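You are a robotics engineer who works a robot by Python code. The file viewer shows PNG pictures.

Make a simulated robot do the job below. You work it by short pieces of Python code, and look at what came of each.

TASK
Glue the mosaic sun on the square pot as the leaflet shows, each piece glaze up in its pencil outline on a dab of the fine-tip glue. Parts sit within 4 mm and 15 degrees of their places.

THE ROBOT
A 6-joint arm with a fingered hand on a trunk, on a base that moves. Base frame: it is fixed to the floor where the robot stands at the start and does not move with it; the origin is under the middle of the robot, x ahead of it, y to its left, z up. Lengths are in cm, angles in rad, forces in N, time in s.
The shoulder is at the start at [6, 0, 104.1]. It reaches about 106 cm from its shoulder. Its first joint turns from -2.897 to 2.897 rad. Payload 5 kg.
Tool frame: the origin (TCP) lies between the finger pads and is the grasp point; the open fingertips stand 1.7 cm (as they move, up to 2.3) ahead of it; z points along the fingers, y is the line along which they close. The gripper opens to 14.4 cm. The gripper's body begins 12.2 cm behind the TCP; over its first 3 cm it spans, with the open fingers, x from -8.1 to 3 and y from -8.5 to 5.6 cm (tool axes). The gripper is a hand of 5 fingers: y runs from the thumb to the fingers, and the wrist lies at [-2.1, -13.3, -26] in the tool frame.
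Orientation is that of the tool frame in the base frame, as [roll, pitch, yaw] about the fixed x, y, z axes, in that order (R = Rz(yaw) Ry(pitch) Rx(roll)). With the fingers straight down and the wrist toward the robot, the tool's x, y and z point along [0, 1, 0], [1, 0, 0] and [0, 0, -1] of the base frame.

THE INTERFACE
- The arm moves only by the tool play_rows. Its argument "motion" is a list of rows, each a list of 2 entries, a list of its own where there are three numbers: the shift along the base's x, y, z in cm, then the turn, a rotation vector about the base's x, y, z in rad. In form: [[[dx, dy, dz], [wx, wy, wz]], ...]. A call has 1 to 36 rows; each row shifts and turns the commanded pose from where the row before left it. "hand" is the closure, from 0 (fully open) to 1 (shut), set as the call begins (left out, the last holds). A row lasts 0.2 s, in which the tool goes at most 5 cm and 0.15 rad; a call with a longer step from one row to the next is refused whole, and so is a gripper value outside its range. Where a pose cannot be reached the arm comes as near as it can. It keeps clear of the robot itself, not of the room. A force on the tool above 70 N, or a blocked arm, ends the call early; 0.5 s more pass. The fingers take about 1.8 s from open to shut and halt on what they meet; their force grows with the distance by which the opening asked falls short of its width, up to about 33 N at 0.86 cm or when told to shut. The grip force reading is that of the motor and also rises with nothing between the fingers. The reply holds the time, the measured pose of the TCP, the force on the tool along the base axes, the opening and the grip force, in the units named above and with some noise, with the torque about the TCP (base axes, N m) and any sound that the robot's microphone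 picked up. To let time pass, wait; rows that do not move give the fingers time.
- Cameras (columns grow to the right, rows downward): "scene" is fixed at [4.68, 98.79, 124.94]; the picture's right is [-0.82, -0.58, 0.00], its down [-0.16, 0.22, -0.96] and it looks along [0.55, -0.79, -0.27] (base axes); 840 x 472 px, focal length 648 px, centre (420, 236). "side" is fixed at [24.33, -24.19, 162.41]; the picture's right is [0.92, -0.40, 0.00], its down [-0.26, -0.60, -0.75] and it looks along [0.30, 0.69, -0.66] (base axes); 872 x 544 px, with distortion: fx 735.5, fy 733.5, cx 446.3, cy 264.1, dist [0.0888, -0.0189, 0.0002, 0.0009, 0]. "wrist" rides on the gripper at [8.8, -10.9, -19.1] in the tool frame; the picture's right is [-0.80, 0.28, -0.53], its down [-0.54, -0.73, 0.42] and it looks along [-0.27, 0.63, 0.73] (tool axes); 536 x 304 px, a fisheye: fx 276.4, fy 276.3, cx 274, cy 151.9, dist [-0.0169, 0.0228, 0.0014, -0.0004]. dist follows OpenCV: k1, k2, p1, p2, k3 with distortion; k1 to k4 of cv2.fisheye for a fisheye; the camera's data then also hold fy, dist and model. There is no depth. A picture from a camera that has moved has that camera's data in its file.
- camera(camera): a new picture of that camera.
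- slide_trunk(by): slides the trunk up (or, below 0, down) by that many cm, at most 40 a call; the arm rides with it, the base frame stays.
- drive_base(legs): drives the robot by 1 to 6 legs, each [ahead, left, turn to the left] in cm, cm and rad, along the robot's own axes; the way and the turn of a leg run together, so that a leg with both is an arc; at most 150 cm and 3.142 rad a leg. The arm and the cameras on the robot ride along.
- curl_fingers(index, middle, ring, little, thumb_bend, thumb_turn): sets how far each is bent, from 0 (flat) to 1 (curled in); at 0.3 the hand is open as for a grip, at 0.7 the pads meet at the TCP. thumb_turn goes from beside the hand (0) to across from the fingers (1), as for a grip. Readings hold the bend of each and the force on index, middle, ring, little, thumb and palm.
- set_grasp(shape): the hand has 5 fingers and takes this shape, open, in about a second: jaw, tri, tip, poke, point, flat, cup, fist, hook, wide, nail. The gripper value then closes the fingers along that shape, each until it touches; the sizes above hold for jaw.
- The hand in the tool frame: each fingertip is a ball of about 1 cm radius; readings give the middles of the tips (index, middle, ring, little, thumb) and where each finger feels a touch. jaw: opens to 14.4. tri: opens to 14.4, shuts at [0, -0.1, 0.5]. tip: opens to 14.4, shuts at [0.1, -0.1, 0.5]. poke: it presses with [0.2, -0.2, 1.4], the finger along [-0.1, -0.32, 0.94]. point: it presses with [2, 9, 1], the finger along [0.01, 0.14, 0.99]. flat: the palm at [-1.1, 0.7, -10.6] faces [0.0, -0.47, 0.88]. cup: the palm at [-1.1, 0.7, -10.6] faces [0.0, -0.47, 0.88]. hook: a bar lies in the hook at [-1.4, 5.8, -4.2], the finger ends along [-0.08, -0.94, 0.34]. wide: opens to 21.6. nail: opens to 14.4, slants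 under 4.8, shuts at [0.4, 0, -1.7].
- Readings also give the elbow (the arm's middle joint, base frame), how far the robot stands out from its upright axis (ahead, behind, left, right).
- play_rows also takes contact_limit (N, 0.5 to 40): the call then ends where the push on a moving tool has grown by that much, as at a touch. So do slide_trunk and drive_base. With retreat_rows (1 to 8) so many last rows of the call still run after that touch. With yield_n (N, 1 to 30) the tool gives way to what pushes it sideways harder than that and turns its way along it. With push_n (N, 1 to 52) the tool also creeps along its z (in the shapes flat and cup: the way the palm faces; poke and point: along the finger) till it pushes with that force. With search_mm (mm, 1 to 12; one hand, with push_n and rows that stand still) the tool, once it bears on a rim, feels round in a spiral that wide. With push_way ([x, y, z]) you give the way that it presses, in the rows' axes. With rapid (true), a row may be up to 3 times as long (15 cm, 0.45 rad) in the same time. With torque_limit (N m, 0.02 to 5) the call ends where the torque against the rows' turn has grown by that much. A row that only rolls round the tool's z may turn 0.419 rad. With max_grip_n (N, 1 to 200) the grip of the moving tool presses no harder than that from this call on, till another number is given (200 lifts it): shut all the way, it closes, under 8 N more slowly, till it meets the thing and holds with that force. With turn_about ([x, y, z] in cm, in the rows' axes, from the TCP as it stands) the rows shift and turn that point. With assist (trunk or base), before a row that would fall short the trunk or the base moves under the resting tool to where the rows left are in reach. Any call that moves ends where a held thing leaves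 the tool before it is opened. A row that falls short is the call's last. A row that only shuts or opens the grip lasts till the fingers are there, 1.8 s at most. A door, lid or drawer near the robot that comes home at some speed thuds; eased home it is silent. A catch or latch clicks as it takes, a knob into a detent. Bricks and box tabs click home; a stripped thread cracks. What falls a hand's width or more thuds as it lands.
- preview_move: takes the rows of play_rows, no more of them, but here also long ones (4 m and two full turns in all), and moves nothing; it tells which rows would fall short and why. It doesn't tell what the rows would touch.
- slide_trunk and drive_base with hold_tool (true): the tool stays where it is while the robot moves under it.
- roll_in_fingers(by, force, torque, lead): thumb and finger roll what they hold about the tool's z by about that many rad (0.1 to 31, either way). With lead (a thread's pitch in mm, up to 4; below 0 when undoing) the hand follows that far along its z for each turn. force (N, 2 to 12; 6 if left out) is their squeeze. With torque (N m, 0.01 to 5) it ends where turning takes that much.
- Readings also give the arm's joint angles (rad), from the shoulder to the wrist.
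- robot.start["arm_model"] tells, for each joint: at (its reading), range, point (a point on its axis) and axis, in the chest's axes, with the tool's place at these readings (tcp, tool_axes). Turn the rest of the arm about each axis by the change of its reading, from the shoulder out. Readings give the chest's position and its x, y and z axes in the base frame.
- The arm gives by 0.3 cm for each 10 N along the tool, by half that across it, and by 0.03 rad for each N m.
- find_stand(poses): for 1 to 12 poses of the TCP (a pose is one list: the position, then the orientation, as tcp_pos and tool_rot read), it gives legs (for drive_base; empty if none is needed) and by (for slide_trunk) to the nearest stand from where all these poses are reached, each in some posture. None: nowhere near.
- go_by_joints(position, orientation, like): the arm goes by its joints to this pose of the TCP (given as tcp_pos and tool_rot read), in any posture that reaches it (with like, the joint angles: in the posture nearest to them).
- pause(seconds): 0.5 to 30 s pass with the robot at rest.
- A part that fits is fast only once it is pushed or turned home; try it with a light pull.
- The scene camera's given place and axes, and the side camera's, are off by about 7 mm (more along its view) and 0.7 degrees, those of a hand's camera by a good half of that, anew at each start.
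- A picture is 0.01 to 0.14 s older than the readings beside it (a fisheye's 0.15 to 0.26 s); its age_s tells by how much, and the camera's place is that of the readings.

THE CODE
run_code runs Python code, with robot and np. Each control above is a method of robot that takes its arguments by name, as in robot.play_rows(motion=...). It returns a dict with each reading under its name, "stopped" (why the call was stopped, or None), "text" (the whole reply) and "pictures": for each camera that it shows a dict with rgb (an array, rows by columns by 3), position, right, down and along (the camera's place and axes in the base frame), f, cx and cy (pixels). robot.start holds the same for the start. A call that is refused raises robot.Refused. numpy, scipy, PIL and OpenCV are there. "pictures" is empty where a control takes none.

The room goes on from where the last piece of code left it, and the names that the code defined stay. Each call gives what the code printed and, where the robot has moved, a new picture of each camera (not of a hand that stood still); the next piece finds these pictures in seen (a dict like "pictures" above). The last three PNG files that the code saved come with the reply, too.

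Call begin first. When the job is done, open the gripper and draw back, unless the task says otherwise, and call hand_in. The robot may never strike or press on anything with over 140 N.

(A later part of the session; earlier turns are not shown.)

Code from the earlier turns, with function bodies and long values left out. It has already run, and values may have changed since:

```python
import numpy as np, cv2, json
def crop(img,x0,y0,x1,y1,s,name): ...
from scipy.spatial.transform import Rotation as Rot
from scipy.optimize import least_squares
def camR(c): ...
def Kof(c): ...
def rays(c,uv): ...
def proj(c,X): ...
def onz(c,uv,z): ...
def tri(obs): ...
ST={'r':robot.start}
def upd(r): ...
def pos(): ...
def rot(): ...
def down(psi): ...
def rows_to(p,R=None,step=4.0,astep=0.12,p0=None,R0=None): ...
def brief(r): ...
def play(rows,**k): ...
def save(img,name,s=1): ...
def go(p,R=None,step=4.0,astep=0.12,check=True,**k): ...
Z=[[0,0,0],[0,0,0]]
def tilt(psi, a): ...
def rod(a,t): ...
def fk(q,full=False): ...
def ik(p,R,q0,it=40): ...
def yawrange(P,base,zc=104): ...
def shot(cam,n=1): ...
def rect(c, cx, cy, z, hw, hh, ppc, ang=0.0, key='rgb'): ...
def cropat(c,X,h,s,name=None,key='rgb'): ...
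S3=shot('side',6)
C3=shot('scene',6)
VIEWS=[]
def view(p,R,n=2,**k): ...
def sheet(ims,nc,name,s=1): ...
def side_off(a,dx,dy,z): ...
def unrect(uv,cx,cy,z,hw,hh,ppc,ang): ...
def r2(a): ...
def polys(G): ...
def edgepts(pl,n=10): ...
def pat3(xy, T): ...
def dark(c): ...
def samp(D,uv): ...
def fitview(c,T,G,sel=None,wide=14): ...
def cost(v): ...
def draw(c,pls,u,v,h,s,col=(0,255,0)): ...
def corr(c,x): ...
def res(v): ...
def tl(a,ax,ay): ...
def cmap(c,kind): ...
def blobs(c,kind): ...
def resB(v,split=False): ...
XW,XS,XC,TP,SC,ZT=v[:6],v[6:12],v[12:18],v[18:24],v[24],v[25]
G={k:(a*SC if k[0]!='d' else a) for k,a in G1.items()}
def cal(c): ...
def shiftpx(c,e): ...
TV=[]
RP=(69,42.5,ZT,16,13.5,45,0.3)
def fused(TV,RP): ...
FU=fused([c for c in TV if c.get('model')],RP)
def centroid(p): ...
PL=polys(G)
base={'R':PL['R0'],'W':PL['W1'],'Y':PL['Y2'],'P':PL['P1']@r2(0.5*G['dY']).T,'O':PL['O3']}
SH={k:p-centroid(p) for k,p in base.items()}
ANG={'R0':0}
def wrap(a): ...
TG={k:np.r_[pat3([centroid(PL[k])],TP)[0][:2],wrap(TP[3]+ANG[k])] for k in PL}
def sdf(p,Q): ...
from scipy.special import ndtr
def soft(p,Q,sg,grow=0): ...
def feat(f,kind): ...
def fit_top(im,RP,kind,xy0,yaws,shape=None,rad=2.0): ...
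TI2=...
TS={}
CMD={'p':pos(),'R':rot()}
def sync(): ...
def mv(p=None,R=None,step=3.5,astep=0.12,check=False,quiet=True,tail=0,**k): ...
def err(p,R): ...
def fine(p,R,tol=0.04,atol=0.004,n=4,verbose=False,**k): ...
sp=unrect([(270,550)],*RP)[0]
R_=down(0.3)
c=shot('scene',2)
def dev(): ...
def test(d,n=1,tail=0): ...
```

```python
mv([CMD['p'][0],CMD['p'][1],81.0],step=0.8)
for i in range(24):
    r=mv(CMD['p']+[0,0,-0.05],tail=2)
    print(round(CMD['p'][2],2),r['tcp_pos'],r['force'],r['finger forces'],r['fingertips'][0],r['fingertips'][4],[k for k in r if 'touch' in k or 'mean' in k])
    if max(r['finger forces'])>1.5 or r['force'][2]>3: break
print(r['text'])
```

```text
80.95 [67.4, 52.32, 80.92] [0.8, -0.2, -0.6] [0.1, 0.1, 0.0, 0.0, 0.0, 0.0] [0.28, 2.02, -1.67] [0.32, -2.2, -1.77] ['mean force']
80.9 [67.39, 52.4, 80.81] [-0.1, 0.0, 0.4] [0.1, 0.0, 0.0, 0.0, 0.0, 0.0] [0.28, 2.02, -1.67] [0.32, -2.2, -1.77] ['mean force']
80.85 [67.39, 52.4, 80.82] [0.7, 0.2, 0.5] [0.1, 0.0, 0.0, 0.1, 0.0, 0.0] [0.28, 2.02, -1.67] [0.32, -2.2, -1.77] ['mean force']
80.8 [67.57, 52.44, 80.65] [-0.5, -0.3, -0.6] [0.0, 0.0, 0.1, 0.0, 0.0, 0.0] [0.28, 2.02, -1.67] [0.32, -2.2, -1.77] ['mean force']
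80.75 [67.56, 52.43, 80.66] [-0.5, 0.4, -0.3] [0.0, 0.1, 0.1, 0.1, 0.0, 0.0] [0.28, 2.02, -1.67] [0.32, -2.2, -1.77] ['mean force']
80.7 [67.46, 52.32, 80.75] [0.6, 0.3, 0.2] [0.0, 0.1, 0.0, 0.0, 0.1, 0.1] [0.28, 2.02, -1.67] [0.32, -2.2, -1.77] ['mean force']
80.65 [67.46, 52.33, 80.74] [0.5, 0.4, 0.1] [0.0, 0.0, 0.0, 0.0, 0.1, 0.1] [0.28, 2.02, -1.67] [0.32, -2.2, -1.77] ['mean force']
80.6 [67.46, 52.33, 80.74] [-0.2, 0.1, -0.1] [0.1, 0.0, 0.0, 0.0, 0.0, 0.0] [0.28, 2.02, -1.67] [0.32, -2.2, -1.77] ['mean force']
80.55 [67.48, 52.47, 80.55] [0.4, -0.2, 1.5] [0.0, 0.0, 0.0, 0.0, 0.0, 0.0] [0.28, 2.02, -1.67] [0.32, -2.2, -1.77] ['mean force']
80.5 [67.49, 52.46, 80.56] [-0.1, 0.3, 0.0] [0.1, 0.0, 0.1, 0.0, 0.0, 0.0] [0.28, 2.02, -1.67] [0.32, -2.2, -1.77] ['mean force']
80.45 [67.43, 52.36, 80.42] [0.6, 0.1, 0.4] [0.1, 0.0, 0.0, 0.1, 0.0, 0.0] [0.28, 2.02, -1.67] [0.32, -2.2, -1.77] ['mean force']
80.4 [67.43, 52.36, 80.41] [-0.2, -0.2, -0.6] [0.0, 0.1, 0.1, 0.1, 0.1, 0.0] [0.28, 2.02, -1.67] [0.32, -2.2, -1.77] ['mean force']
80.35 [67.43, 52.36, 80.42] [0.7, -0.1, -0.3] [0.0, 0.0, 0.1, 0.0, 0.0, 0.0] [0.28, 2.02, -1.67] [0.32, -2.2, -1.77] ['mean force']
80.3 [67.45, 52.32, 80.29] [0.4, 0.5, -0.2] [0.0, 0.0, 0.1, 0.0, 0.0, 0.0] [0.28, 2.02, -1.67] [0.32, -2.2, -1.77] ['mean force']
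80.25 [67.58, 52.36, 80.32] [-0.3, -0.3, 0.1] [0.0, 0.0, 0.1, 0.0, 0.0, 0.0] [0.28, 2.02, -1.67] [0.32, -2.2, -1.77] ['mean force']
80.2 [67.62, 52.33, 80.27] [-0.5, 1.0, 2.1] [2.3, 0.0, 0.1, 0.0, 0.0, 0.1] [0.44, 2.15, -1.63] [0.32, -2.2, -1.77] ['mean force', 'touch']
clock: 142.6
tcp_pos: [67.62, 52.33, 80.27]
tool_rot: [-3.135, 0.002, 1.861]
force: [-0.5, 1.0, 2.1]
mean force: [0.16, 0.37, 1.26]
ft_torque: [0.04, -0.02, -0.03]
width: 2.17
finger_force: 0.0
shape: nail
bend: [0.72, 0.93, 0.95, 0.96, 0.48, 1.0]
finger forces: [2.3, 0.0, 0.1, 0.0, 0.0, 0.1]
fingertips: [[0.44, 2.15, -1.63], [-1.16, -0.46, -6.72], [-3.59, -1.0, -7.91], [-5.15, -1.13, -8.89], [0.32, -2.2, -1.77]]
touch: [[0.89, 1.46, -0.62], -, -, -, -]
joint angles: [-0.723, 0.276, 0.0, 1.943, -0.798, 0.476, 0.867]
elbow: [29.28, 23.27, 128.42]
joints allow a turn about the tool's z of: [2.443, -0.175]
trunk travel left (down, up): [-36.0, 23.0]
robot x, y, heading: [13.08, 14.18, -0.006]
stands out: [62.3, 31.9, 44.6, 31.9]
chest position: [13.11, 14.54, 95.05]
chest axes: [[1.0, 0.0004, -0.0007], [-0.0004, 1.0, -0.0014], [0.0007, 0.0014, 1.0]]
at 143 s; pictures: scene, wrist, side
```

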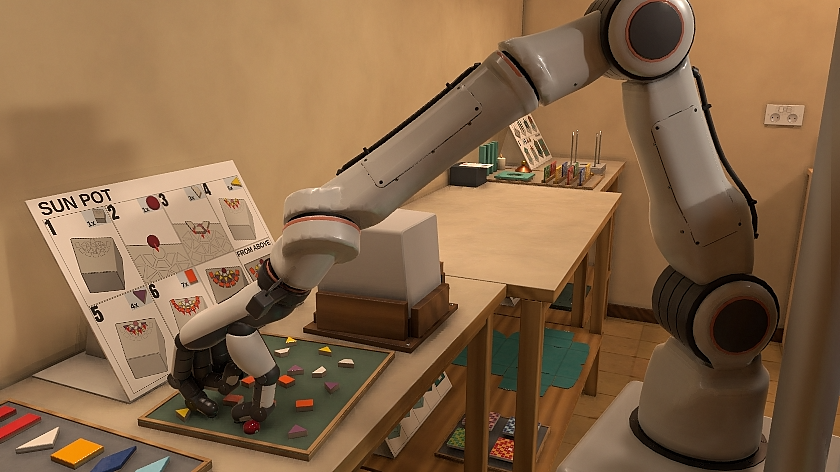

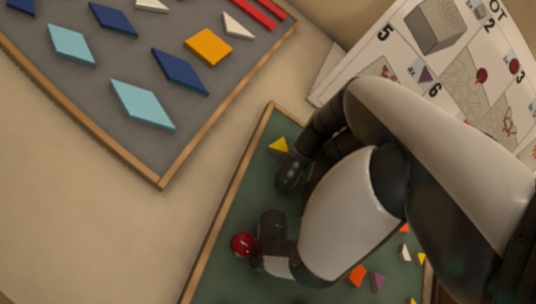

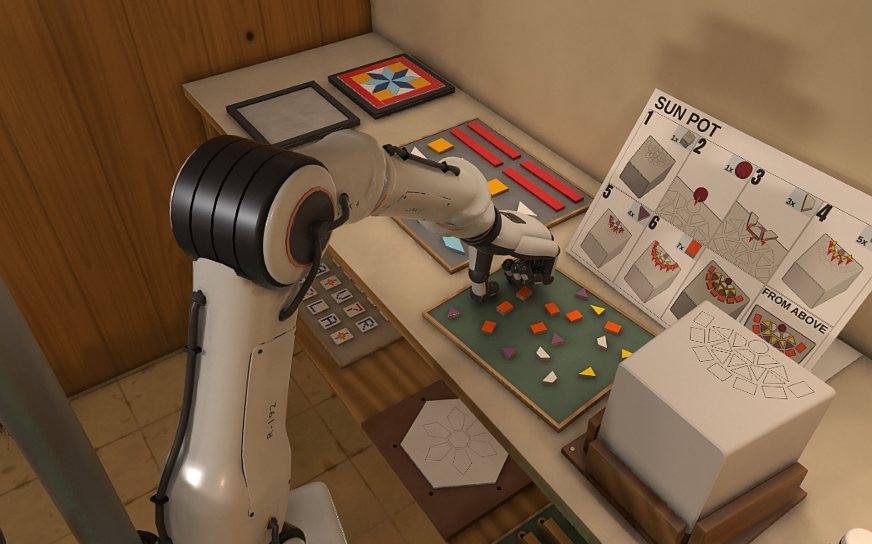

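```python
for i in range(6):
    r=mv(CMD['p']+[0,0,-0.05],tail=2)
    print(round(CMD['p'][2],2),r['tcp_pos'],r['mean force'],r['finger forces'],r['fingertips'][0],r['fingertips'][4],r.get('touch'))
    if r['finger forces'][4]>1.5 or r['mean force'][2]>7: break
for i in range(8):
    r=mv(CMD['p']+[0,0,0.05],tail=2)
    print(round(CMD['p'][2],2),r['tcp_pos'],r['mean force'],r['finger forces'],r['fingertips'][0],r['fingertips'][4],r.get('touch'))
mv(CMD['p']+[0,0,4],step=1.5)
# dome profile
cs=cal(C3);ss=cal(S3)
xy=TS['Ra'][:2]
def dome(c,h,r=1.04,h0=0.0,z0=80.87):
    t=np.linspace(0,2*np.pi,40);P=[np.c_[xy[0]+r*np.cos(t),xy[1]+r*np.sin(t),np.full(40,z0)]]
    for a in np.linspace(0,np.pi/2,12): P.append(np.c_[xy[0]+r*np.cos(a)*np.cos(t),xy[1]+r*np.cos(a)*np.sin(t),np.full(40,z0+h0+(h-h0)*np.sin(a))])
    return cv2.convexHull(proj(c,np.vstack(P)).astype(np.float32))[:,0]
X=np.r_[xy,81.3]
sheet([draw(c,[dome(c,h)],*proj(c,X)[0],12,16) for c in (cs,ss) for h in (0.9,1.1,1.3)],3,'a.png')
```

```text
80.15 [67.62, 52.33, 80.3] [0.26, -0.36, 2.21] [1.8, 0.0, 0.1, 0.0, 0.0, 0.0] [0.44, 2.15, -1.63] [0.32, -2.2, -1.77] [[0.91, 1.58, -0.61], None, None, None, None]
80.1 [67.51, 52.25, 80.21] [0.01, -0.87, 2.43] [3.4, 0.1, 0.1, 0.1, 0.1, 0.1] [0.44, 2.15, -1.63] [0.32, -2.2, -1.77] [[0.96, 1.6, -0.63], None, None, None, None]
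80.05 [67.53, 52.28, 80.23] [0.58, -1.39, 4.28] [4.7, 0.0, 0.0, 0.0, 0.1, 0.0] [0.44, 2.15, -1.63] [0.32, -2.2, -1.77] [[1.01, 1.48, -0.62], None, None, None, None]
80.0 [67.53, 52.28, 80.23] [0.33, -1.85, 4.51] [4.6, 0.1, 0.1, 0.0, 0.0, 0.0] [0.44, 2.15, -1.63] [0.32, -2.2, -1.77] [[0.91, 1.42, -0.57], None, None, None, None]
79.95 [67.57, 52.36, 80.21] [-0.11, -1.47, 6.32] [6.2, 0.0, 0.1, 0.0, 0.0, 0.1] [0.44, 2.15, -1.63] [0.32, -2.2, -1.77] [[0.97, 1.55, -0.54], None, None, None, None]
79.9 [67.61, 52.38, 80.18] [0.5, -3.08, 8.35] [7.8, 0.0, 0.0, 0.1, 0.1, 0.1] [0.44, 2.15, -1.63] [0.32, -2.2, -1.77] [[0.88, 1.5, -0.6], None, None, None, None]
79.95 [67.55, 52.37, 80.25] [-0.22, -2.16, 7.58] [7.4, 0.0, 0.2, 0.0, 0.0, 0.0] [0.23, 2.08, -1.57] [0.32, -2.2, -1.77] [[1.0, 1.44, -0.48], None, None, None, None]
80.0 [67.44, 52.36, 80.27] [-0.45, 0.18, 6.04] [6.0, 0.0, 0.0, 0.0, 0.0, 0.0] [0.23, 2.08, -1.57] [0.32, -2.2, -1.77] [[0.95, 1.63, -0.46], None, None, None, None]
80.05 [67.43, 52.34, 80.26] [-0.42, 0.88, 4.45] [4.9, 0.0, 0.0, 0.0, 0.1, 0.0] [0.32, 2.19, -1.63] [0.32, -2.2, -1.77] [[0.85, 1.57, -0.45], None, None, None, None]
80.1 [67.43, 52.34, 80.26] [-0.53, 0.35, 4.61] [4.4, 0.1, 0.0, 0.0, 0.0, 0.1] [0.32, 2.19, -1.63] [0.32, -2.2, -1.77] [[0.88, 1.62, -0.52], None, None, None, None]
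80.15 [67.4, 52.35, 80.26] [0.7, -0.43, 3.71] [4.0, 0.1, 0.1, 0.0, 0.0, 0.0] [0.32, 2.19, -1.63] [0.32, -2.2, -1.77] [[0.89, 1.59, -0.39], None, None, None, None]
80.2 [67.35, 52.49, 80.28] [1.1, -0.34, 2.56] [2.8, 0.0, 0.1, 0.0, 0.0, 0.1] [0.32, 2.19, -1.63] [0.32, -2.2, -1.77] [[0.96, 1.54, -0.54], None, None, None, None]
80.25 [67.34, 52.49, 80.26] [0.87, 0.71, 2.73] [2.5, 0.0, 0.1, 0.0, 0.1, 0.0] [0.27, 2.13, -1.64] [0.32, -2.2, -1.77] [[0.88, 1.55, -0.55], None, None, None, None]
80.3 [67.34, 52.44, 80.28] [0.16, 0.38, 1.45] [0.7, 0.0, 0.1, 0.0, 0.1, 0.0] [0.41, 2.1, -1.67] [0.32, -2.2, -1.77] [[0.97, 1.53, -0.55], None, None, None, None]
at 154 s; pictures: scene, wrist, side, a.png
```

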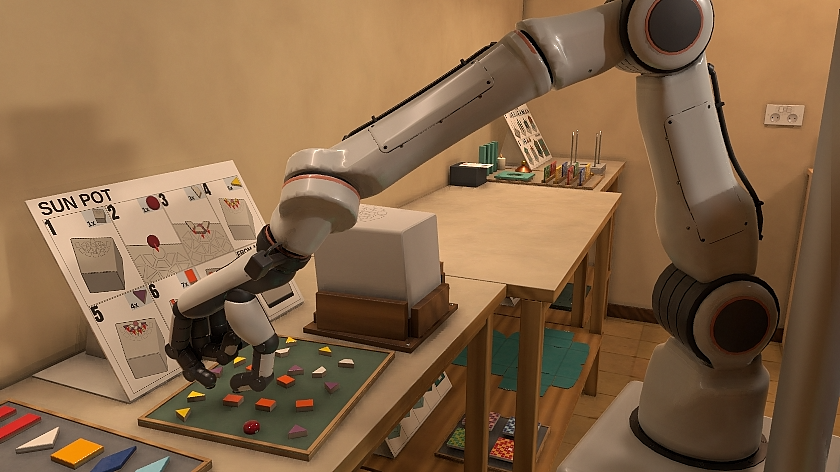

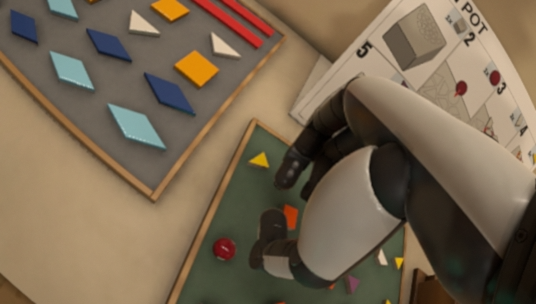

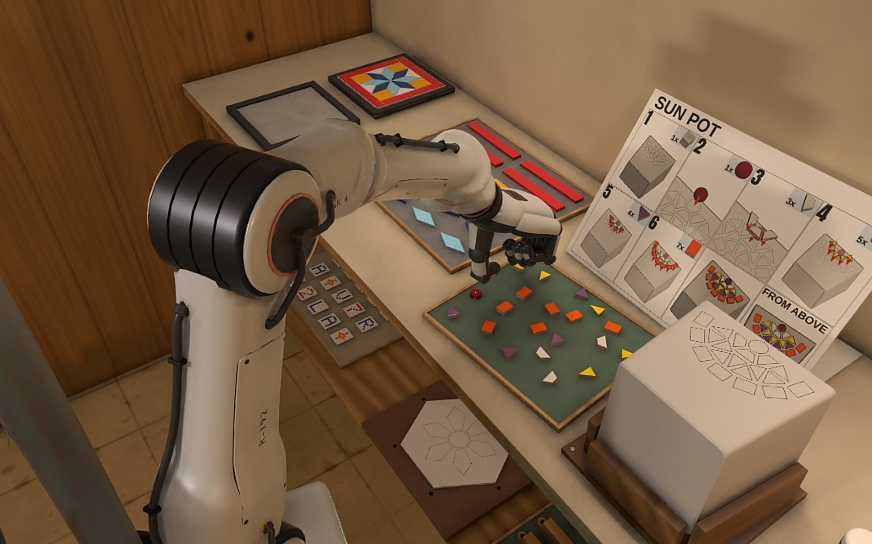

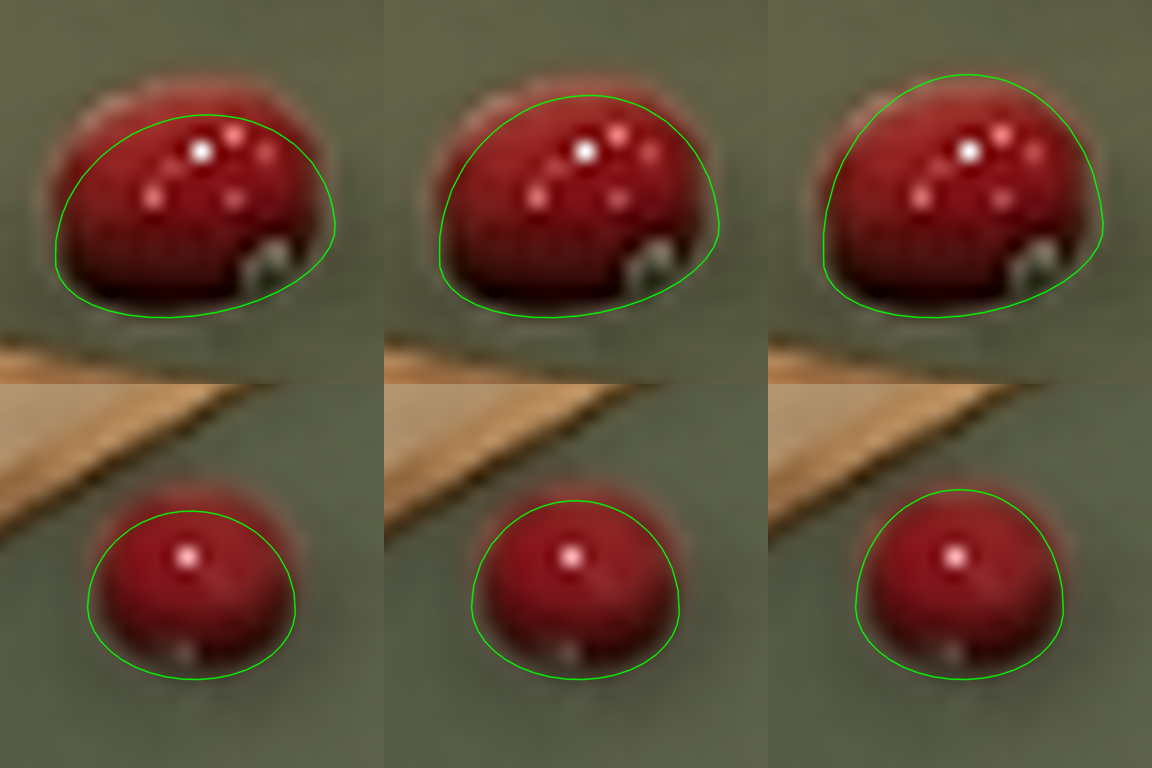

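```python
ZF=80.87;TH=0.65
cp=np.mean([w['R'].inv().apply(w['position']-w['tcp']) for w in VIEWS],0)
cR=Rot.from_matrix([w['R'].inv().as_matrix()@camR(w) for w in VIEWS]).mean().as_matrix()
CT={k:VIEWS[0][k] for k in('f','fy','cx','cy','dist','model')};CT.update(position=cp,right=cR[:,0],down=cR[:,1],along=cR[:,2]);CT=corr(CT,XW)
print(CT)
def wshot(n=2):
    r=ST['r'];w=shot('wrist',n);c=cal(w);c['tcp']=pos();c['R']=rot();c['tips']=np.array(r['fingertips']);c['cmd']=CMD['p'].copy();return c
def toolcam(c):
    d=dict(c);d.update(CT);return d
def sph(c,X,r):
    d=np.array(X)-c['position'];L=np.linalg.norm(d);d/=L;a=np.cross(d,[1,0.3,0.1]);a/=np.linalg.norm(a);b=np.cross(d,a);t=np.linspace(0,2*np.pi,32,endpoint=False)
    return proj(c,np.array(X)+r*(np.cos(t)[:,None]*a+np.sin(t)[:,None]*b))
PC=np.array([0.33,-0.08,-0.55])   # pinch point at the nails' underside, tool frame
def tcp_for(P,R): return np.array(P,float)-R.apply(PC)
R_=down(0.3)
mv(tcp_for(np.r_[TS['Ra'][:2],ZF+2.0],R_),R_,step=1.5,tail=2)
w=wshot();ct=toolcam(w)
im=draw(w,[sph(ct,w['tips'][0],1.0),sph(ct,w['tips'][4],1.0)],275,200,50,9)
save((255*(im/255.)**0.7).astype(np.uint8),'a.png');print(w['tips'][[0,4]],dev())
```

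```text
{'f': 276.4, 'fy': 276.3, 'cx': 274.0, 'cy': 151.9, 'dist': array([-0.017,  0.023,  0.001, -0.   ]), 'model': 'fisheye', 'position': array([  8.595, -11.385, -19.272]), 'right': array([-0.796,  0.284, -0.535]), 'down': array([-0.543, -0.725,  0.424]), 'along': array([-0.267,  0.628,  0.731])}
Traceback (most recent call last):
  File "code26", line 19, in <module>
    im=draw(w,[sph(ct,w['tips'][0],1.0),sph(ct,w['tips'][4],1.0)],275,200,50,9)
  File "code16", line 61, in draw
    im=cv2.warpAffine(c['rgb'],M,(int(2*h*s),int(2*h*s)),flags=cv2.INTER_CUBIC)
cv2.error: OpenCV(4.12.0) /io/opencv/modules/imgproc/src/imgwarp.cpp:2729: error: (-215:Assertion failed) (M0.type() == CV_32F || M0.type() == CV_64F) && M0.rows == 2 && M0.cols == 3 in function 'warpAffine'
at 155 s; pictures: scene, wrist, side
```

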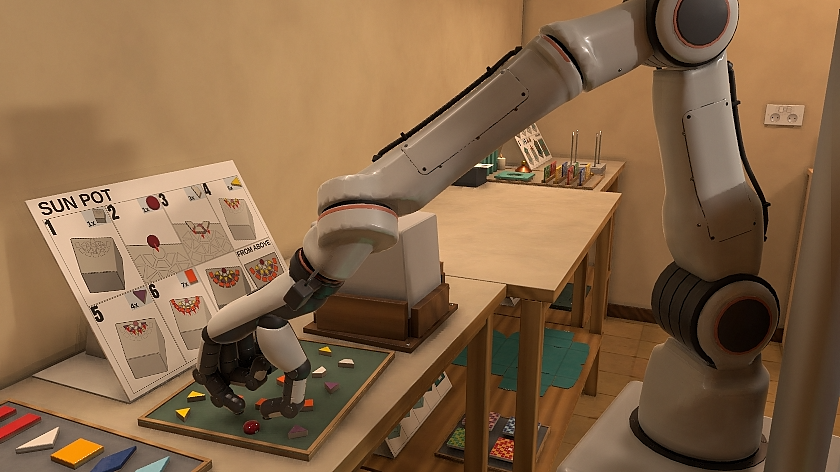

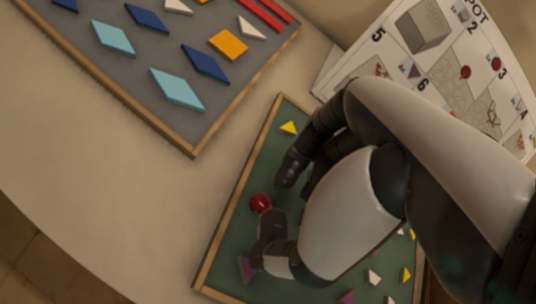

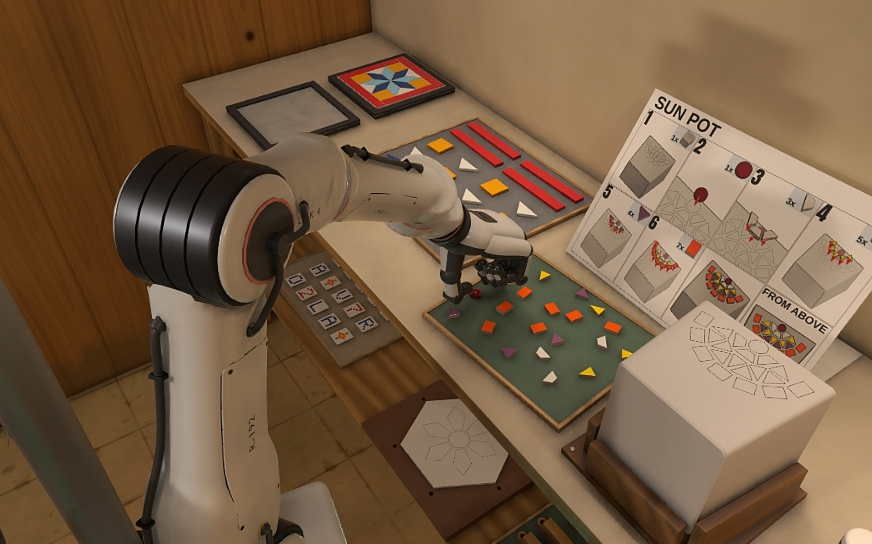

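```python
def draw(c,pls,u,v,h,s,col=(0,255,0),gam=1.0):
    M=np.array([[s,0,h*s-u*s],[0,s,h*s-v*s]],float)
    im=cv2.warpAffine(c['rgb'],M,(int(2*h*s),int(2*h*s)),flags=cv2.INTER_CUBIC)
    if gam!=1: im=(255*(im/255.)**gam).astype(np.uint8)
    for p in pls: cv2.polylines(im,[((np.asarray(p)*s+M[:,2])*16).astype(np.int32)],True,col,1,cv2.LINE_AA,4)
    return im
save(draw(w,[sph(ct,w['tips'][0],1.0),sph(ct,w['tips'][4],1.0),dome(w,1.1,1.04,0.5)],275,210,60,8,gam=0.7),'a.png');print(w['tips'][[0,4]],dev())
```

```text
[[ 0.46  2.14 -1.51]
 [ 0.32 -2.2  -1.77]] [-0.043 -0.207 -0.26  -4.883  2.25   0.196]
at 155 s; pictures: a.png
```

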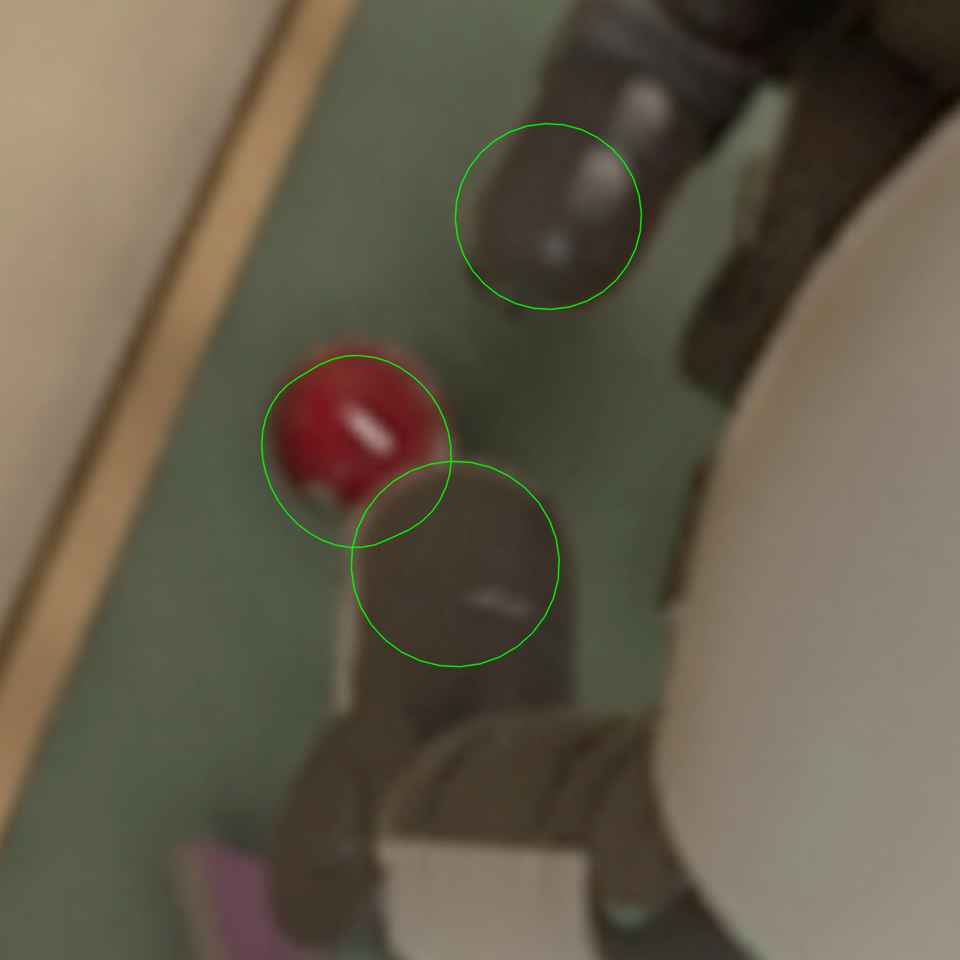

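```python
def ccw(p):
    q=np.roll(p,-1,0);return p if (p[:,0]*q[:,1]-p[:,1]*q[:,0]).sum()>0 else p[::-1]
def soft2(p,Q,sg):
    p=ccw(p);e=np.roll(p,-1,0)-p;k=np.linalg.norm(e,axis=1)>1e-6;p=p[k]
    s=sdf(p,Q);return ndtr(-s/sg).prod(1) if len(p)<5 else ndtr(-s.max(1)/sg)
DOME=dict(r=1.04,h0=0.5,h=1.1)
def solid(kind,x,z,tilt=(0,0)):
    # returns top ring and all hull points; z = underside
    R=Rot.from_euler('z',x[2])*Rot.from_rotvec([tilt[0],tilt[1],0]);o=np.array([x[0],x[1],z+TH/2])
    if kind=='R':
        t=np.linspace(0,2*np.pi,20,endpoint=False);cs=np.c_[np.cos(t),np.sin(t)];D=DOME
        P=[np.c_[D['r']*cs,np.zeros(20)]]+[np.c_[D['r']*np.cos(a)*cs,np.full(20,D['h0']+(D['h']-D['h0'])*np.sin(a))] for a in np.linspace(0,1.45,6)]
        return None,R.apply(np.vstack(P)-[0,0,TH/2])+o
    p=SH[kind];n=len(p);top=R.apply(np.c_[p,np.full(n,TH/2)])+o;bot=R.apply(np.c_[p,np.full(n,-TH/2)])+o
    return top,np.vstack([top,bot])
def hull(uv): return uv[cv2.convexHull(uv.astype(np.float32),returnPoints=False)[:,0]]
def outl(c,kind,x,z,tilt=(0,0)):
    top,al=solid(kind,x,z,tilt);return ([] if top is None else [proj(c,top)])+[hull(proj(c,al))]
PALM=np.array([(296,250),(299,218),(296,195),(312,160),(345,140),(300,140),(345,70),(400,70),(536,160),(536,304),(270,304),(246,275),(248,240),(262,236),(296,236)])
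def fmask(c,grow=0.17):
    m=np.zeros(c['rgb'].shape[:2],np.uint8)
    if c.get('model')!='fisheye': return m
    ct=toolcam(c);a,b=c['tips'][0],c['tips'][4]
    for X,d,r in((a,[-0.1,2.6,-0.7],1.0),(b,[-0.3,-3.0,-0.7],1.05)):
        h=hull(np.vstack([sph(ct,X,r+grow),sph(ct,X+d,r+grow+0.1),sph(ct,X+[0,0,0.8],0.6+grow)]))
        cv2.fillPoly(m,[(h*16).astype(np.int32)],1,cv2.LINE_8,4)
    cv2.fillPoly(m,[PALM],1);return m
def fit_tile(c,kind,x0,z,others=(),free='xya',tilt=(0,0),pad=4,sg=None,mask=None,iters=2):
    sg=sg or (0.85 if c.get('model')=='fisheye' else 0.55)
    x=np.array(list(x0[:3])+[z,tilt[0],tilt[1]],float);idx=[i for i,ch in enumerate('xyazuv') if ch in free and not(kind=='R' and ch=='a')]
    fm=fmask(c) if mask is None else mask;img=c['fl'];H,Wd=fm.shape
    for it in range(iters):
        m=np.zeros((H,Wd),np.uint8);cv2.fillPoly(m,[(outl(c,kind,x,x[3],x[4:])[-1]*16).astype(np.int32)],1,cv2.LINE_8,4)
        m=cv2.dilate(m,cv2.getStructuringElement(cv2.MORPH_ELLIPSE,(2*pad+1,2*pad+1)))*(1-fm)
        vv,uu=np.nonzero(m);Q=np.c_[uu,vv].astype(float);Y=img[vv,uu]
        if len(Q)<30: return None
        q=(Q-Q.mean(0))/20;B=[np.ones(len(Q)),q[:,0],q[:,1]];OB=[]
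        for k2,x2,z2 in others:
            o=outl(c,k2,x2,z2);hs=soft2(o[-1],Q,sg)
            if hs.max()>0.05: OB+=[hs]+([soft2(o[0],Q,sg)] if k2!='R' else [])
        if kind=='R': Y=(Y[:,0]/(Y.sum(1)+1)*300)[:,None]
        def rs(v):
            xx=x.copy();xx[idx]=v;o=outl(c,kind,xx,xx[3],xx[4:]);hs=soft2(o[-1],Q,sg)
            A=np.array(B+[b*(1-hs) for b in OB]+[hs]+([soft2(o[0],Q,sg)] if kind!='R' else [])).T
            return (A@np.linalg.solve(A.T@A+1e-3*np.eye(A.shape[1]),A.T@Y)-Y).ravel()
        s=least_squares(rs,x[idx],loss='soft_l1',f_scale=8,diff_step=None,x_scale=0.1,max_nfev=30,jac=lambda v:np.array([(rs(v+0.01*e)-rs(v-0.01*e))/0.02 for e in np.eye(len(v))]).T)
        x[idx]=s.x
    return x,np.sqrt((s.fun**2).mean())/Y.std(0).mean()
for c in [cal(C3),cal(S3)]+[TV[i] for i in(2,3,5,7,-1)]:
    if c.get('model')=='fisheye': c['tips']=w['tips']
    print([ (k,(fit_tile(c,k[0],TS[k],ZF)[0][:3]-TS[k]).round(2).tolist()) for k in('Ra','Pd','Oa','Ya')])
f=fit_tile(w,'R',TS['Ra'],ZF);print(f,TS['Ra'])
m=fmask(w);w2=dict(w);w2['rgb']=(w['rgb']*(1-0.4*m[...,None])).astype(np.uint8)
save(draw(w2,outl(w,'R',f[0],ZF),275,210,60,8,gam=0.7),'a.png')
```

```text
[('Ra', [0.09, -0.0, 0.0]), ('Pd', [0.09, -0.06, -0.01]), ('Oa', [0.02, -0.04, -0.01]), ('Ya', [0.01, -0.04, 0.0])]
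[('Ra', [0.07, 0.07, 0.0]), ('Pd', [0.01, -0.05, 0.0]), ('Oa', [0.02, 0.04, -0.0]), ('Ya', [0.0, 0.04, -0.02])]
[('Ra', [0.12, 0.03, 0.0]), ('Pd', [-0.01, -0.05, -0.01]), ('Oa', [0.05, 0.0, 0.01]), ('Ya', [0.04, -0.01, -0.01])]
[('Ra', [0.09, 0.07, 0.0]), ('Pd', [-0.04, -0.02, -0.0]), ('Oa', [0.06, 0.01, 0.02]), ('Ya', [0.03, 0.02, -0.01])]
[('Ra', [0.05, 0.0, 0.0]), ('Pd', [-0.07, -0.02, 0.0]), ('Oa', [0.02, -0.02, 0.01]), ('Ya', [0.03, 0.02, -0.02])]
[('Ra', [0.08, 0.04, 0.0]), ('Pd', [0.02, 0.03, 0.0]), ('Oa', [0.04, -0.01, 0.0]), ('Ya', [0.04, -0.01, -0.02])]
[('Ra', [0.09, 0.01, 0.0]), ('Pd', [-0.0, -0.03, 0.01]), ('Oa', [0.05, -0.02, 0.01]), ('Ya', [0.01, -0.02, -0.02])]
(array([62.682, 52.426,  0.001, 80.87 ,  0.   ,  0.   ]), np.float64(0.46404169221527736)) [62.479 52.419  0.001]
at 155 s; pictures: a.png
```

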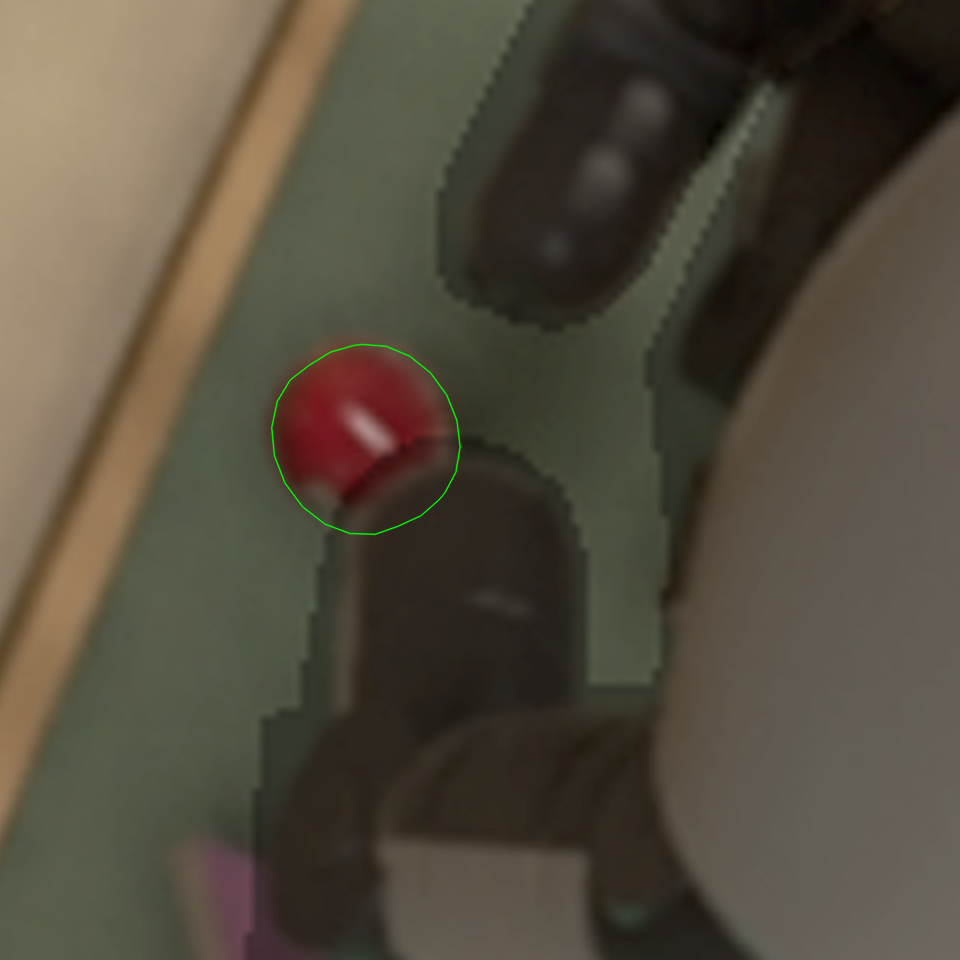

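```python
def Rg(psi): return tilt(psi,0.035)
def pinch(): return pos()+rot().apply(PC)
def settle(P,n=3,tol=0.07,gain=0.7,ax=(1,1,1)):
    for i in range(n):
        e=(np.array(P)-pinch())*ax
        if np.abs(e).max()<tol: break
        mv(CMD['p']+gain*e,tail=1)
    return np.array(P)-pinch()
def rel(d,step=1.0,tail=1,**k): return mv(CMD['p']+np.array(d,float),step=step,tail=tail,**k)
def hand(h,n=2,**k):
    r=upd(robot.play_rows(motion=[Z]*n,hand=h,**k));return r
def grip_info(r=None):
    r=r or ST['r'];print(' t',r['clock'],'pinch',pinch().round(2),'w',r['width'],'ff',r['finger forces'][0],r['finger forces'][4],'tips',r['fingertips'][0],r['fingertips'][4],'touch',[r['touch'][i] for i in(0,4)] if 'touch' in r else None,'F',r.get('mean force',r['force']),r['stopped'])
P=np.array([62.6,52.42,ZF+1.4]);R_=Rg(0.3)
mv(tcp_for(P,R_),R_,tail=1);print(settle(P))
P[2]=ZF+0.25;rel(P-pinch(),step=0.4);print(settle(P));grip_info()
w0=wshot();c0=cal(shot('scene',2))
hand(1.0,n=5,max_grip_n=4);grip_info()
w1=wshot();c1=cal(shot('scene',2))
rel([0,0,2.0],step=0.5,tail=2);grip_info()
w2=wshot();c2=cal(shot('scene',2))
u,v_=proj(c0,P+[0,0,1])[0]
sheet([draw(x,[],275,200,35,7,gam=0.7) for x in(w0,w1,w2)]+[draw(x,[],u,v_,35,7,gam=0.7) for x in(c0,c1,c2)],3,'a.png')
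```

```text
[-0.042 -0.146 -0.008]
[-0.022  0.034 -0.058]
 t 159.5 pinch [62.62 52.39 81.18] w 2.21 ff 0.0 0.1 tips [0.46, 2.14, -1.51] [0.32, -2.2, -1.77] touch None F [-0.3, 0.6, 0.1] None
 t 161.3 pinch [62.58 52.41 81.21] w 0.88 ff 4.6 4.7 tips [0.53, 1.45, -1.54] [0.3, -1.77, -1.74] touch [[0.46, 0.81, -0.65], [0.26, -1.03, -0.63]] F [-0.17, -0.22, 0.3] None
 t 162.7 pinch [62.62 52.42 83.18] w 0.86 ff 4.5 4.5 tips [0.53, 1.45, -1.54] [0.3, -1.77, -1.74] touch [[0.34, 0.81, -0.58], [0.37, -1.04, -0.59]] F [-0.31, -0.05, -0.2] None
at 163 s; pictures: scene, wrist, side, a.png
```

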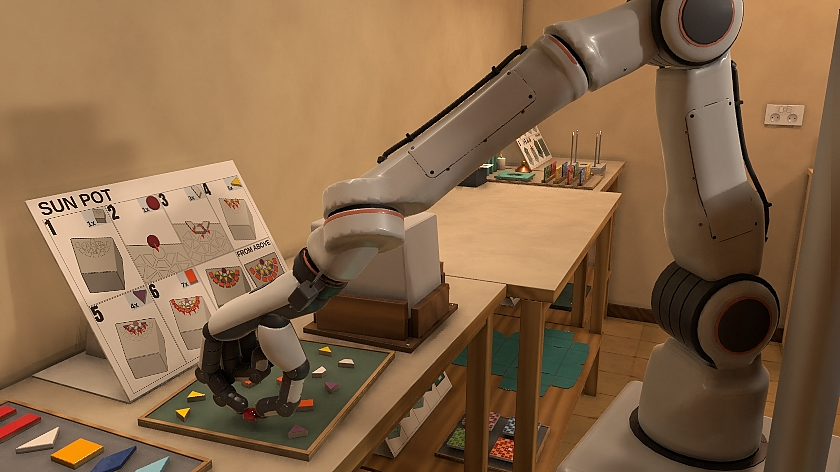

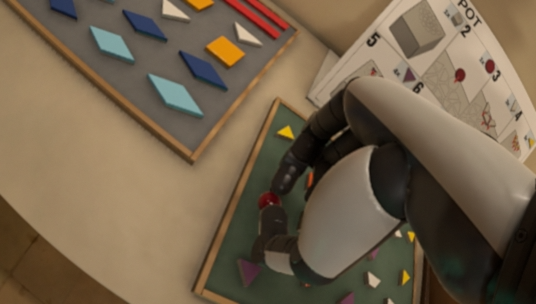

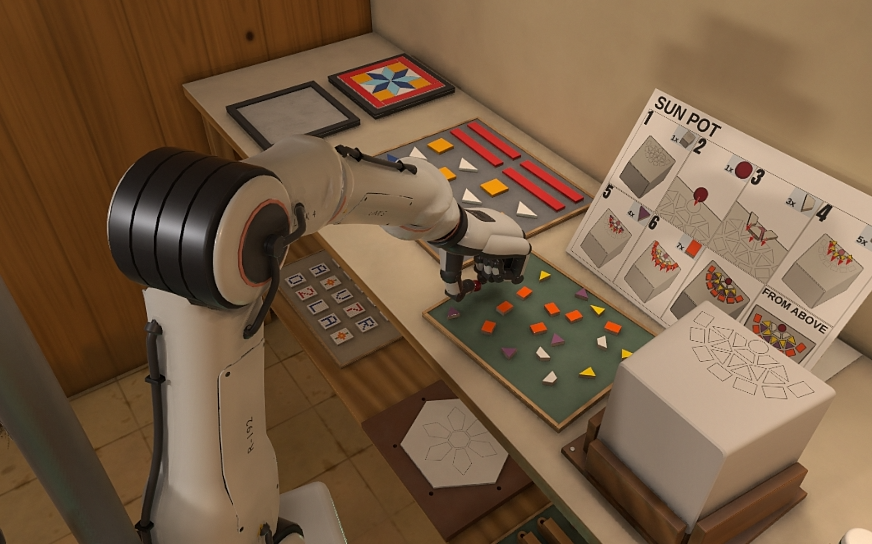

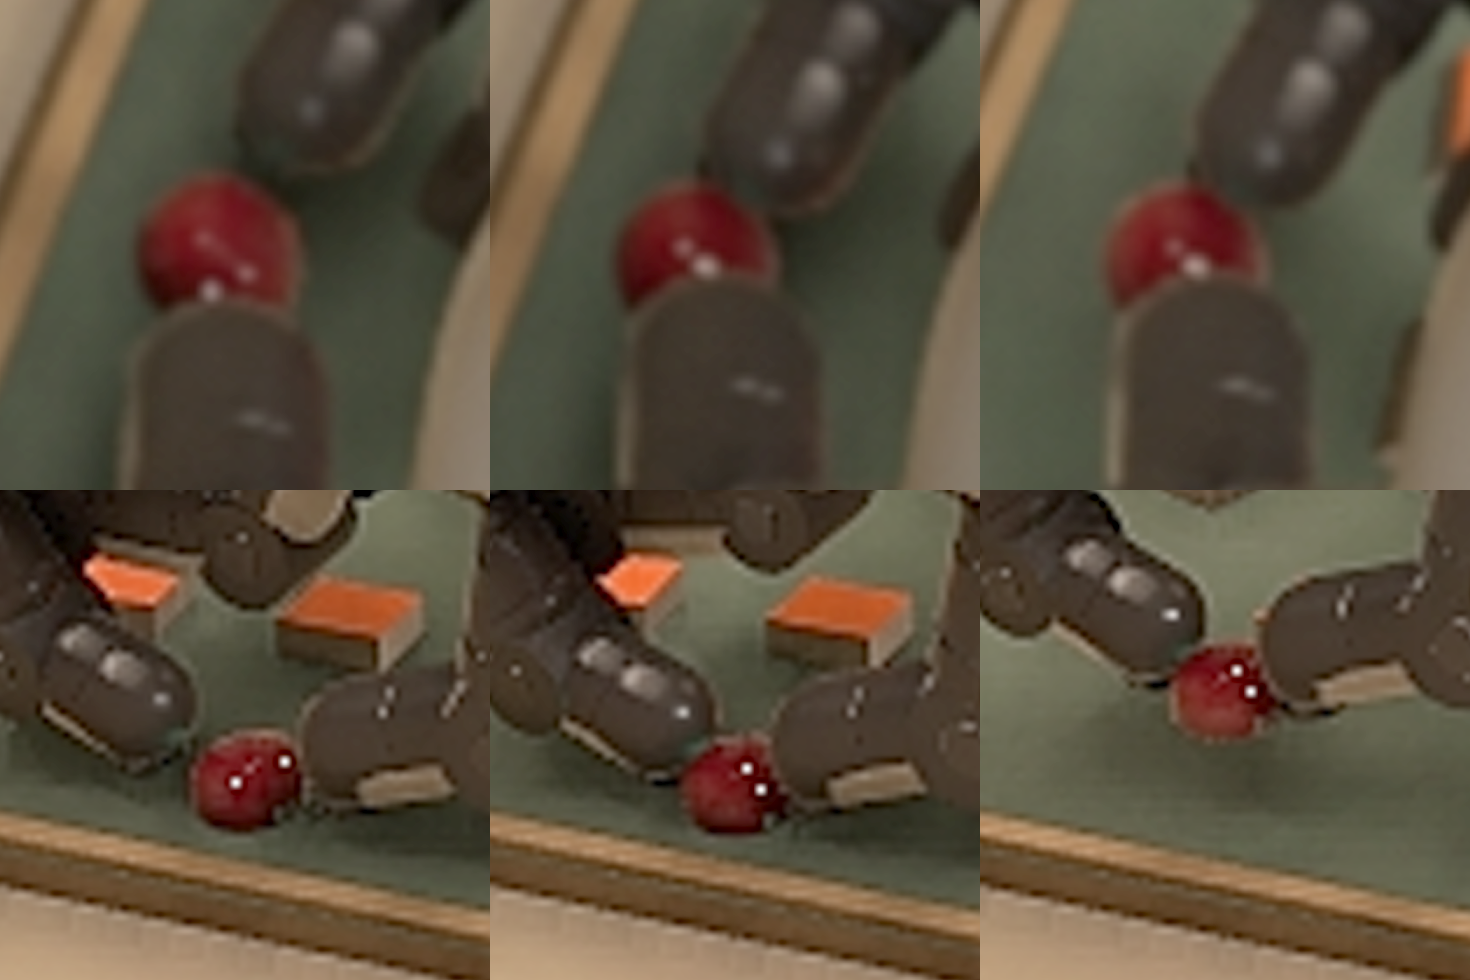

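```python
def touch_down(maxd,lim=1.5,st=0.05):
    n=int(np.ceil(maxd/st));tot=0
    while n>0:
        m=min(n,36);p0=CMD['p'].copy();d0=pos()-CMD['p']
        r=upd(robot.play_rows(motion=[[[0,0,-st],[0,0,0]]]*m,contact_limit=lim))
        if r['stopped']:
            CMD['p']=np.array([p0[0],p0[1],pos()[2]-d0[2]]);return r
        CMD['p']=p0-[0,0,st*m];n-=m
    return r
rel([0,0,-1.5],step=0.5);grip_info();print(dev())
r=touch_down(0.9);grip_info();print(r['text']);print(dev())
r=upd(robot.pause(seconds=0.5));grip_info()
S_a=cal(shot('scene',2))
hand(0.88);grip_info()
S_b=cal(shot('scene',2))
rel([0,0,2.5],step=0.6);print(dev())
S_c=cal(shot('scene',2))
print(fit_tile(S_c,'R',TS['Ra'],ZF),fit_tile(cal(C3),'R',TS['Ra'],ZF))
sheet([draw(x,[],u,v_,35,7,gam=0.7) for x in(S_a,S_b,S_c)],3,'a.png')
```

```text
t 164.2 pinch [62.64 52.51 81.73] w 0.86 ff 4.5 4.3 tips [0.53, 1.45, -1.54] [0.3, -1.77, -1.74] touch [[0.33, 0.79, -0.65], [0.45, -1.15, -0.63]] F [0.8, 0.0, -0.4] None
[ 0.118 -0.066 -0.023  0.02   6.712 -0.79 ]
 t 167.0 pinch [62.58 52.32 81.34] w 0.86 ff 4.4 4.5 tips [0.53, 1.45, -1.54] [0.3, -1.77, -1.74] touch [[0.37, 0.78, -0.62], [0.44, -1.16, -0.6]] F [0.4, 0.0, 0.7] stopped in row 11: the force on the tool changed by as much as was asked; the commanded pose now lies on the row's line, as far along as the tool got
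clock: 167.0
tcp_pos: [62.77, 52.03, 80.79]
tool_rot: [3.113, -0.002, 1.87]
force: [0.4, 0.0, 0.7]
ft_torque: [0.0, -0.02, 0.0]
width: 0.86
finger_force: 3.7
shape: nail
bend: [0.73, 0.98, 1.0, 1.0, 0.52, 1.0]
finger forces: [4.4, 0.1, 0.1, 0.1, 4.5, 0.0]
fingertips: [[0.53, 1.45, -1.54], [-1.18, -0.52, -7.88], [-3.53, -0.83, -8.8], [-5.02, -0.92, -9.61], [0.3, -1.77, -1.74]]
touch: [[0.37, 0.78, -0.62], -, -, -, [0.44, -1.16, -0.6]]
joint angles: [-0.794, 0.166, 0.0, 2.091, -0.983, 0.464, 1.107]
elbow: [25.95, 21.2, 129.24]
joints allow a turn about the tool's z of: [3.491, -0.175]
trunk travel left (down, up): [-36.0, 23.0]
robot x, y, heading: [13.08, 14.18, -0.006]
stands out: [56.8, 31.9, 43.9, 31.9]
chest position: [13.1, 14.53, 95.05]
chest axes: [[1.0, 0.0004, -0.0006], [-0.0004, 1.0, -0.0013], [0.0006, 0.0013, 1.0]]
stopped in row 11: the force on the tool changed by as much as was asked; the commanded pose now lies on the row's line, as far along as the tool got
[ 0.058 -0.256 -0.023  0.02   6.712 -0.79 ]
 t 167.5 pinch [62.6  52.27 81.35] w 0.86 ff 4.4 4.6 tips [0.53, 1.45, -1.54] [0.3, -1.77, -1.74] touch [[0.34, 0.76, -0.57], [0.44, -1.06, -0.56]] F [0.01, 0.0, 0.03] None
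 t 169.0 pinch [62.6  52.27 81.35] w 1.77 ff 0.0 0.0 tips [0.47, 1.91, -1.58] [0.35, -1.96, -1.92] touch None F [0.3, -0.13, -0.13] None
[-0.112 -0.206 -0.253  0.02   6.712 -0.79 ]
(array([62.368, 52.374,  0.001, 80.87 ,  0.   ,  0.   ]), np.float64(0.5238991952237287)) (array([62.569, 52.417,  0.001, 80.87 ,  0.   ,  0.   ]), np.float64(0.4736465829542855))
at 170 s; pictures: scene, wrist, side, a.png
```

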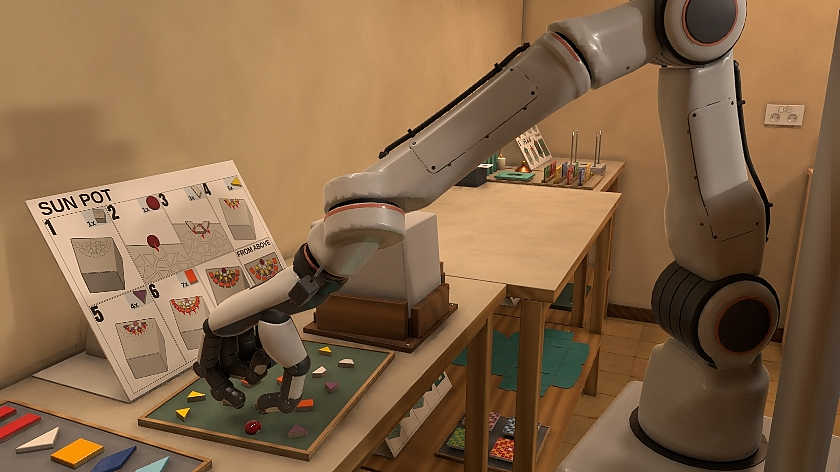

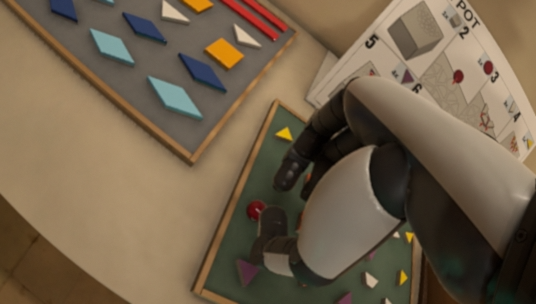

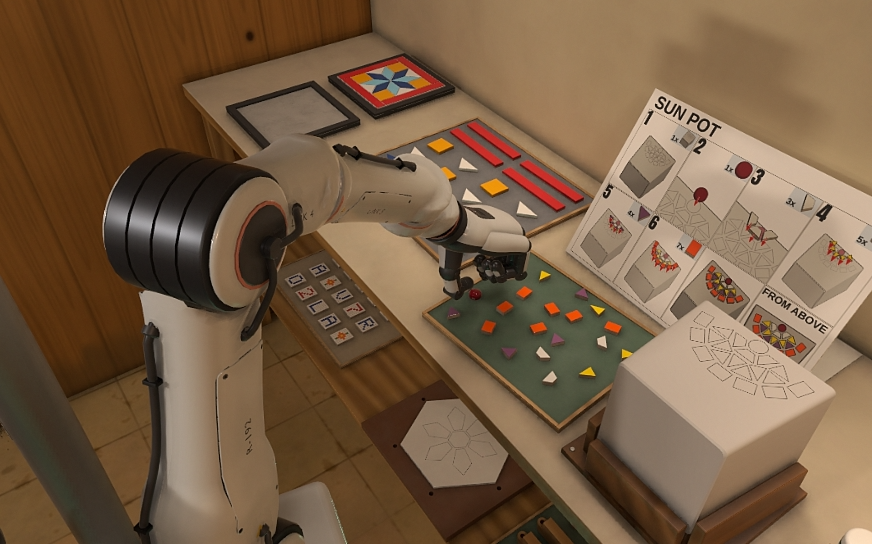

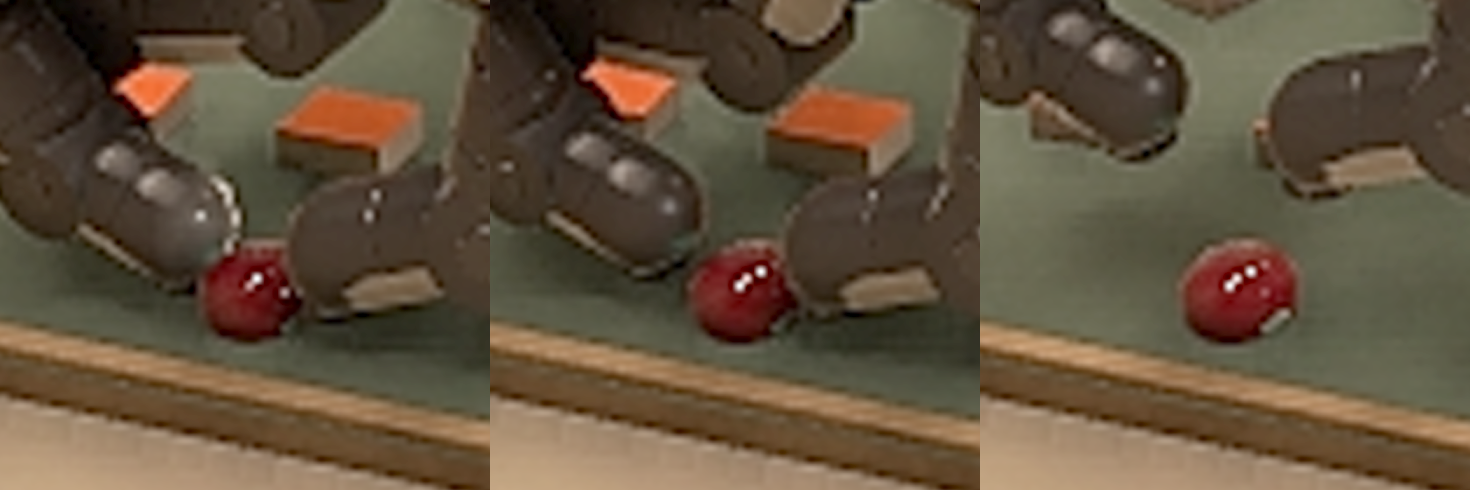

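```python
TS['Ra'][:2]=[62.37,52.37]
mv([58,52,92],Rg(0.62),step=2)
c=cal(shot('scene',2));s=cal(shot('side',2));Hc,Hs,Hp,HR=c,s,pos(),rot()
def grid_img(c,plane_x,u,v,h,sc):
    im=draw(c,[],u,v,h,sc,gam=0.8);M=np.array([h*sc-u*sc,h*sc-v*sc])
    for y in range(-20,11,5):
        q=proj(c,Hp+HR.apply([[plane_x,y,z] for z in np.linspace(-35,0,8)]))*sc+M
        cv2.polylines(im,[q.astype(np.int32)],False,(0,255,0),1);cv2.putText(im,str(y),tuple(q[-1].astype(int)+[0,15]),0,0.5,(255,255,0),1)
    for z in range(-35,1,5):
        q=proj(c,Hp+HR.apply([[plane_x,y,z] for y in np.linspace(-20,10,8)]))*sc+M
        cv2.polylines(im,[q.astype(np.int32)],False,(0,255,0),1);cv2.putText(im,str(z),tuple(q[-1].astype(int)-[30,0]),0,0.5,(255,255,0),1)
    return im
save(grid_img(c,-1,*proj(c,Hp+HR.apply([0,-5,-17]))[0],200,2.8),'a.png')
save(cs['rgb'][190:370,280:480],'b.png',6)
save(ss['rgb'][280:544,540:872],'c.png',4)
```

```text
at 172 s; pictures: scene, wrist, side, a.png, b.png, c.png
```

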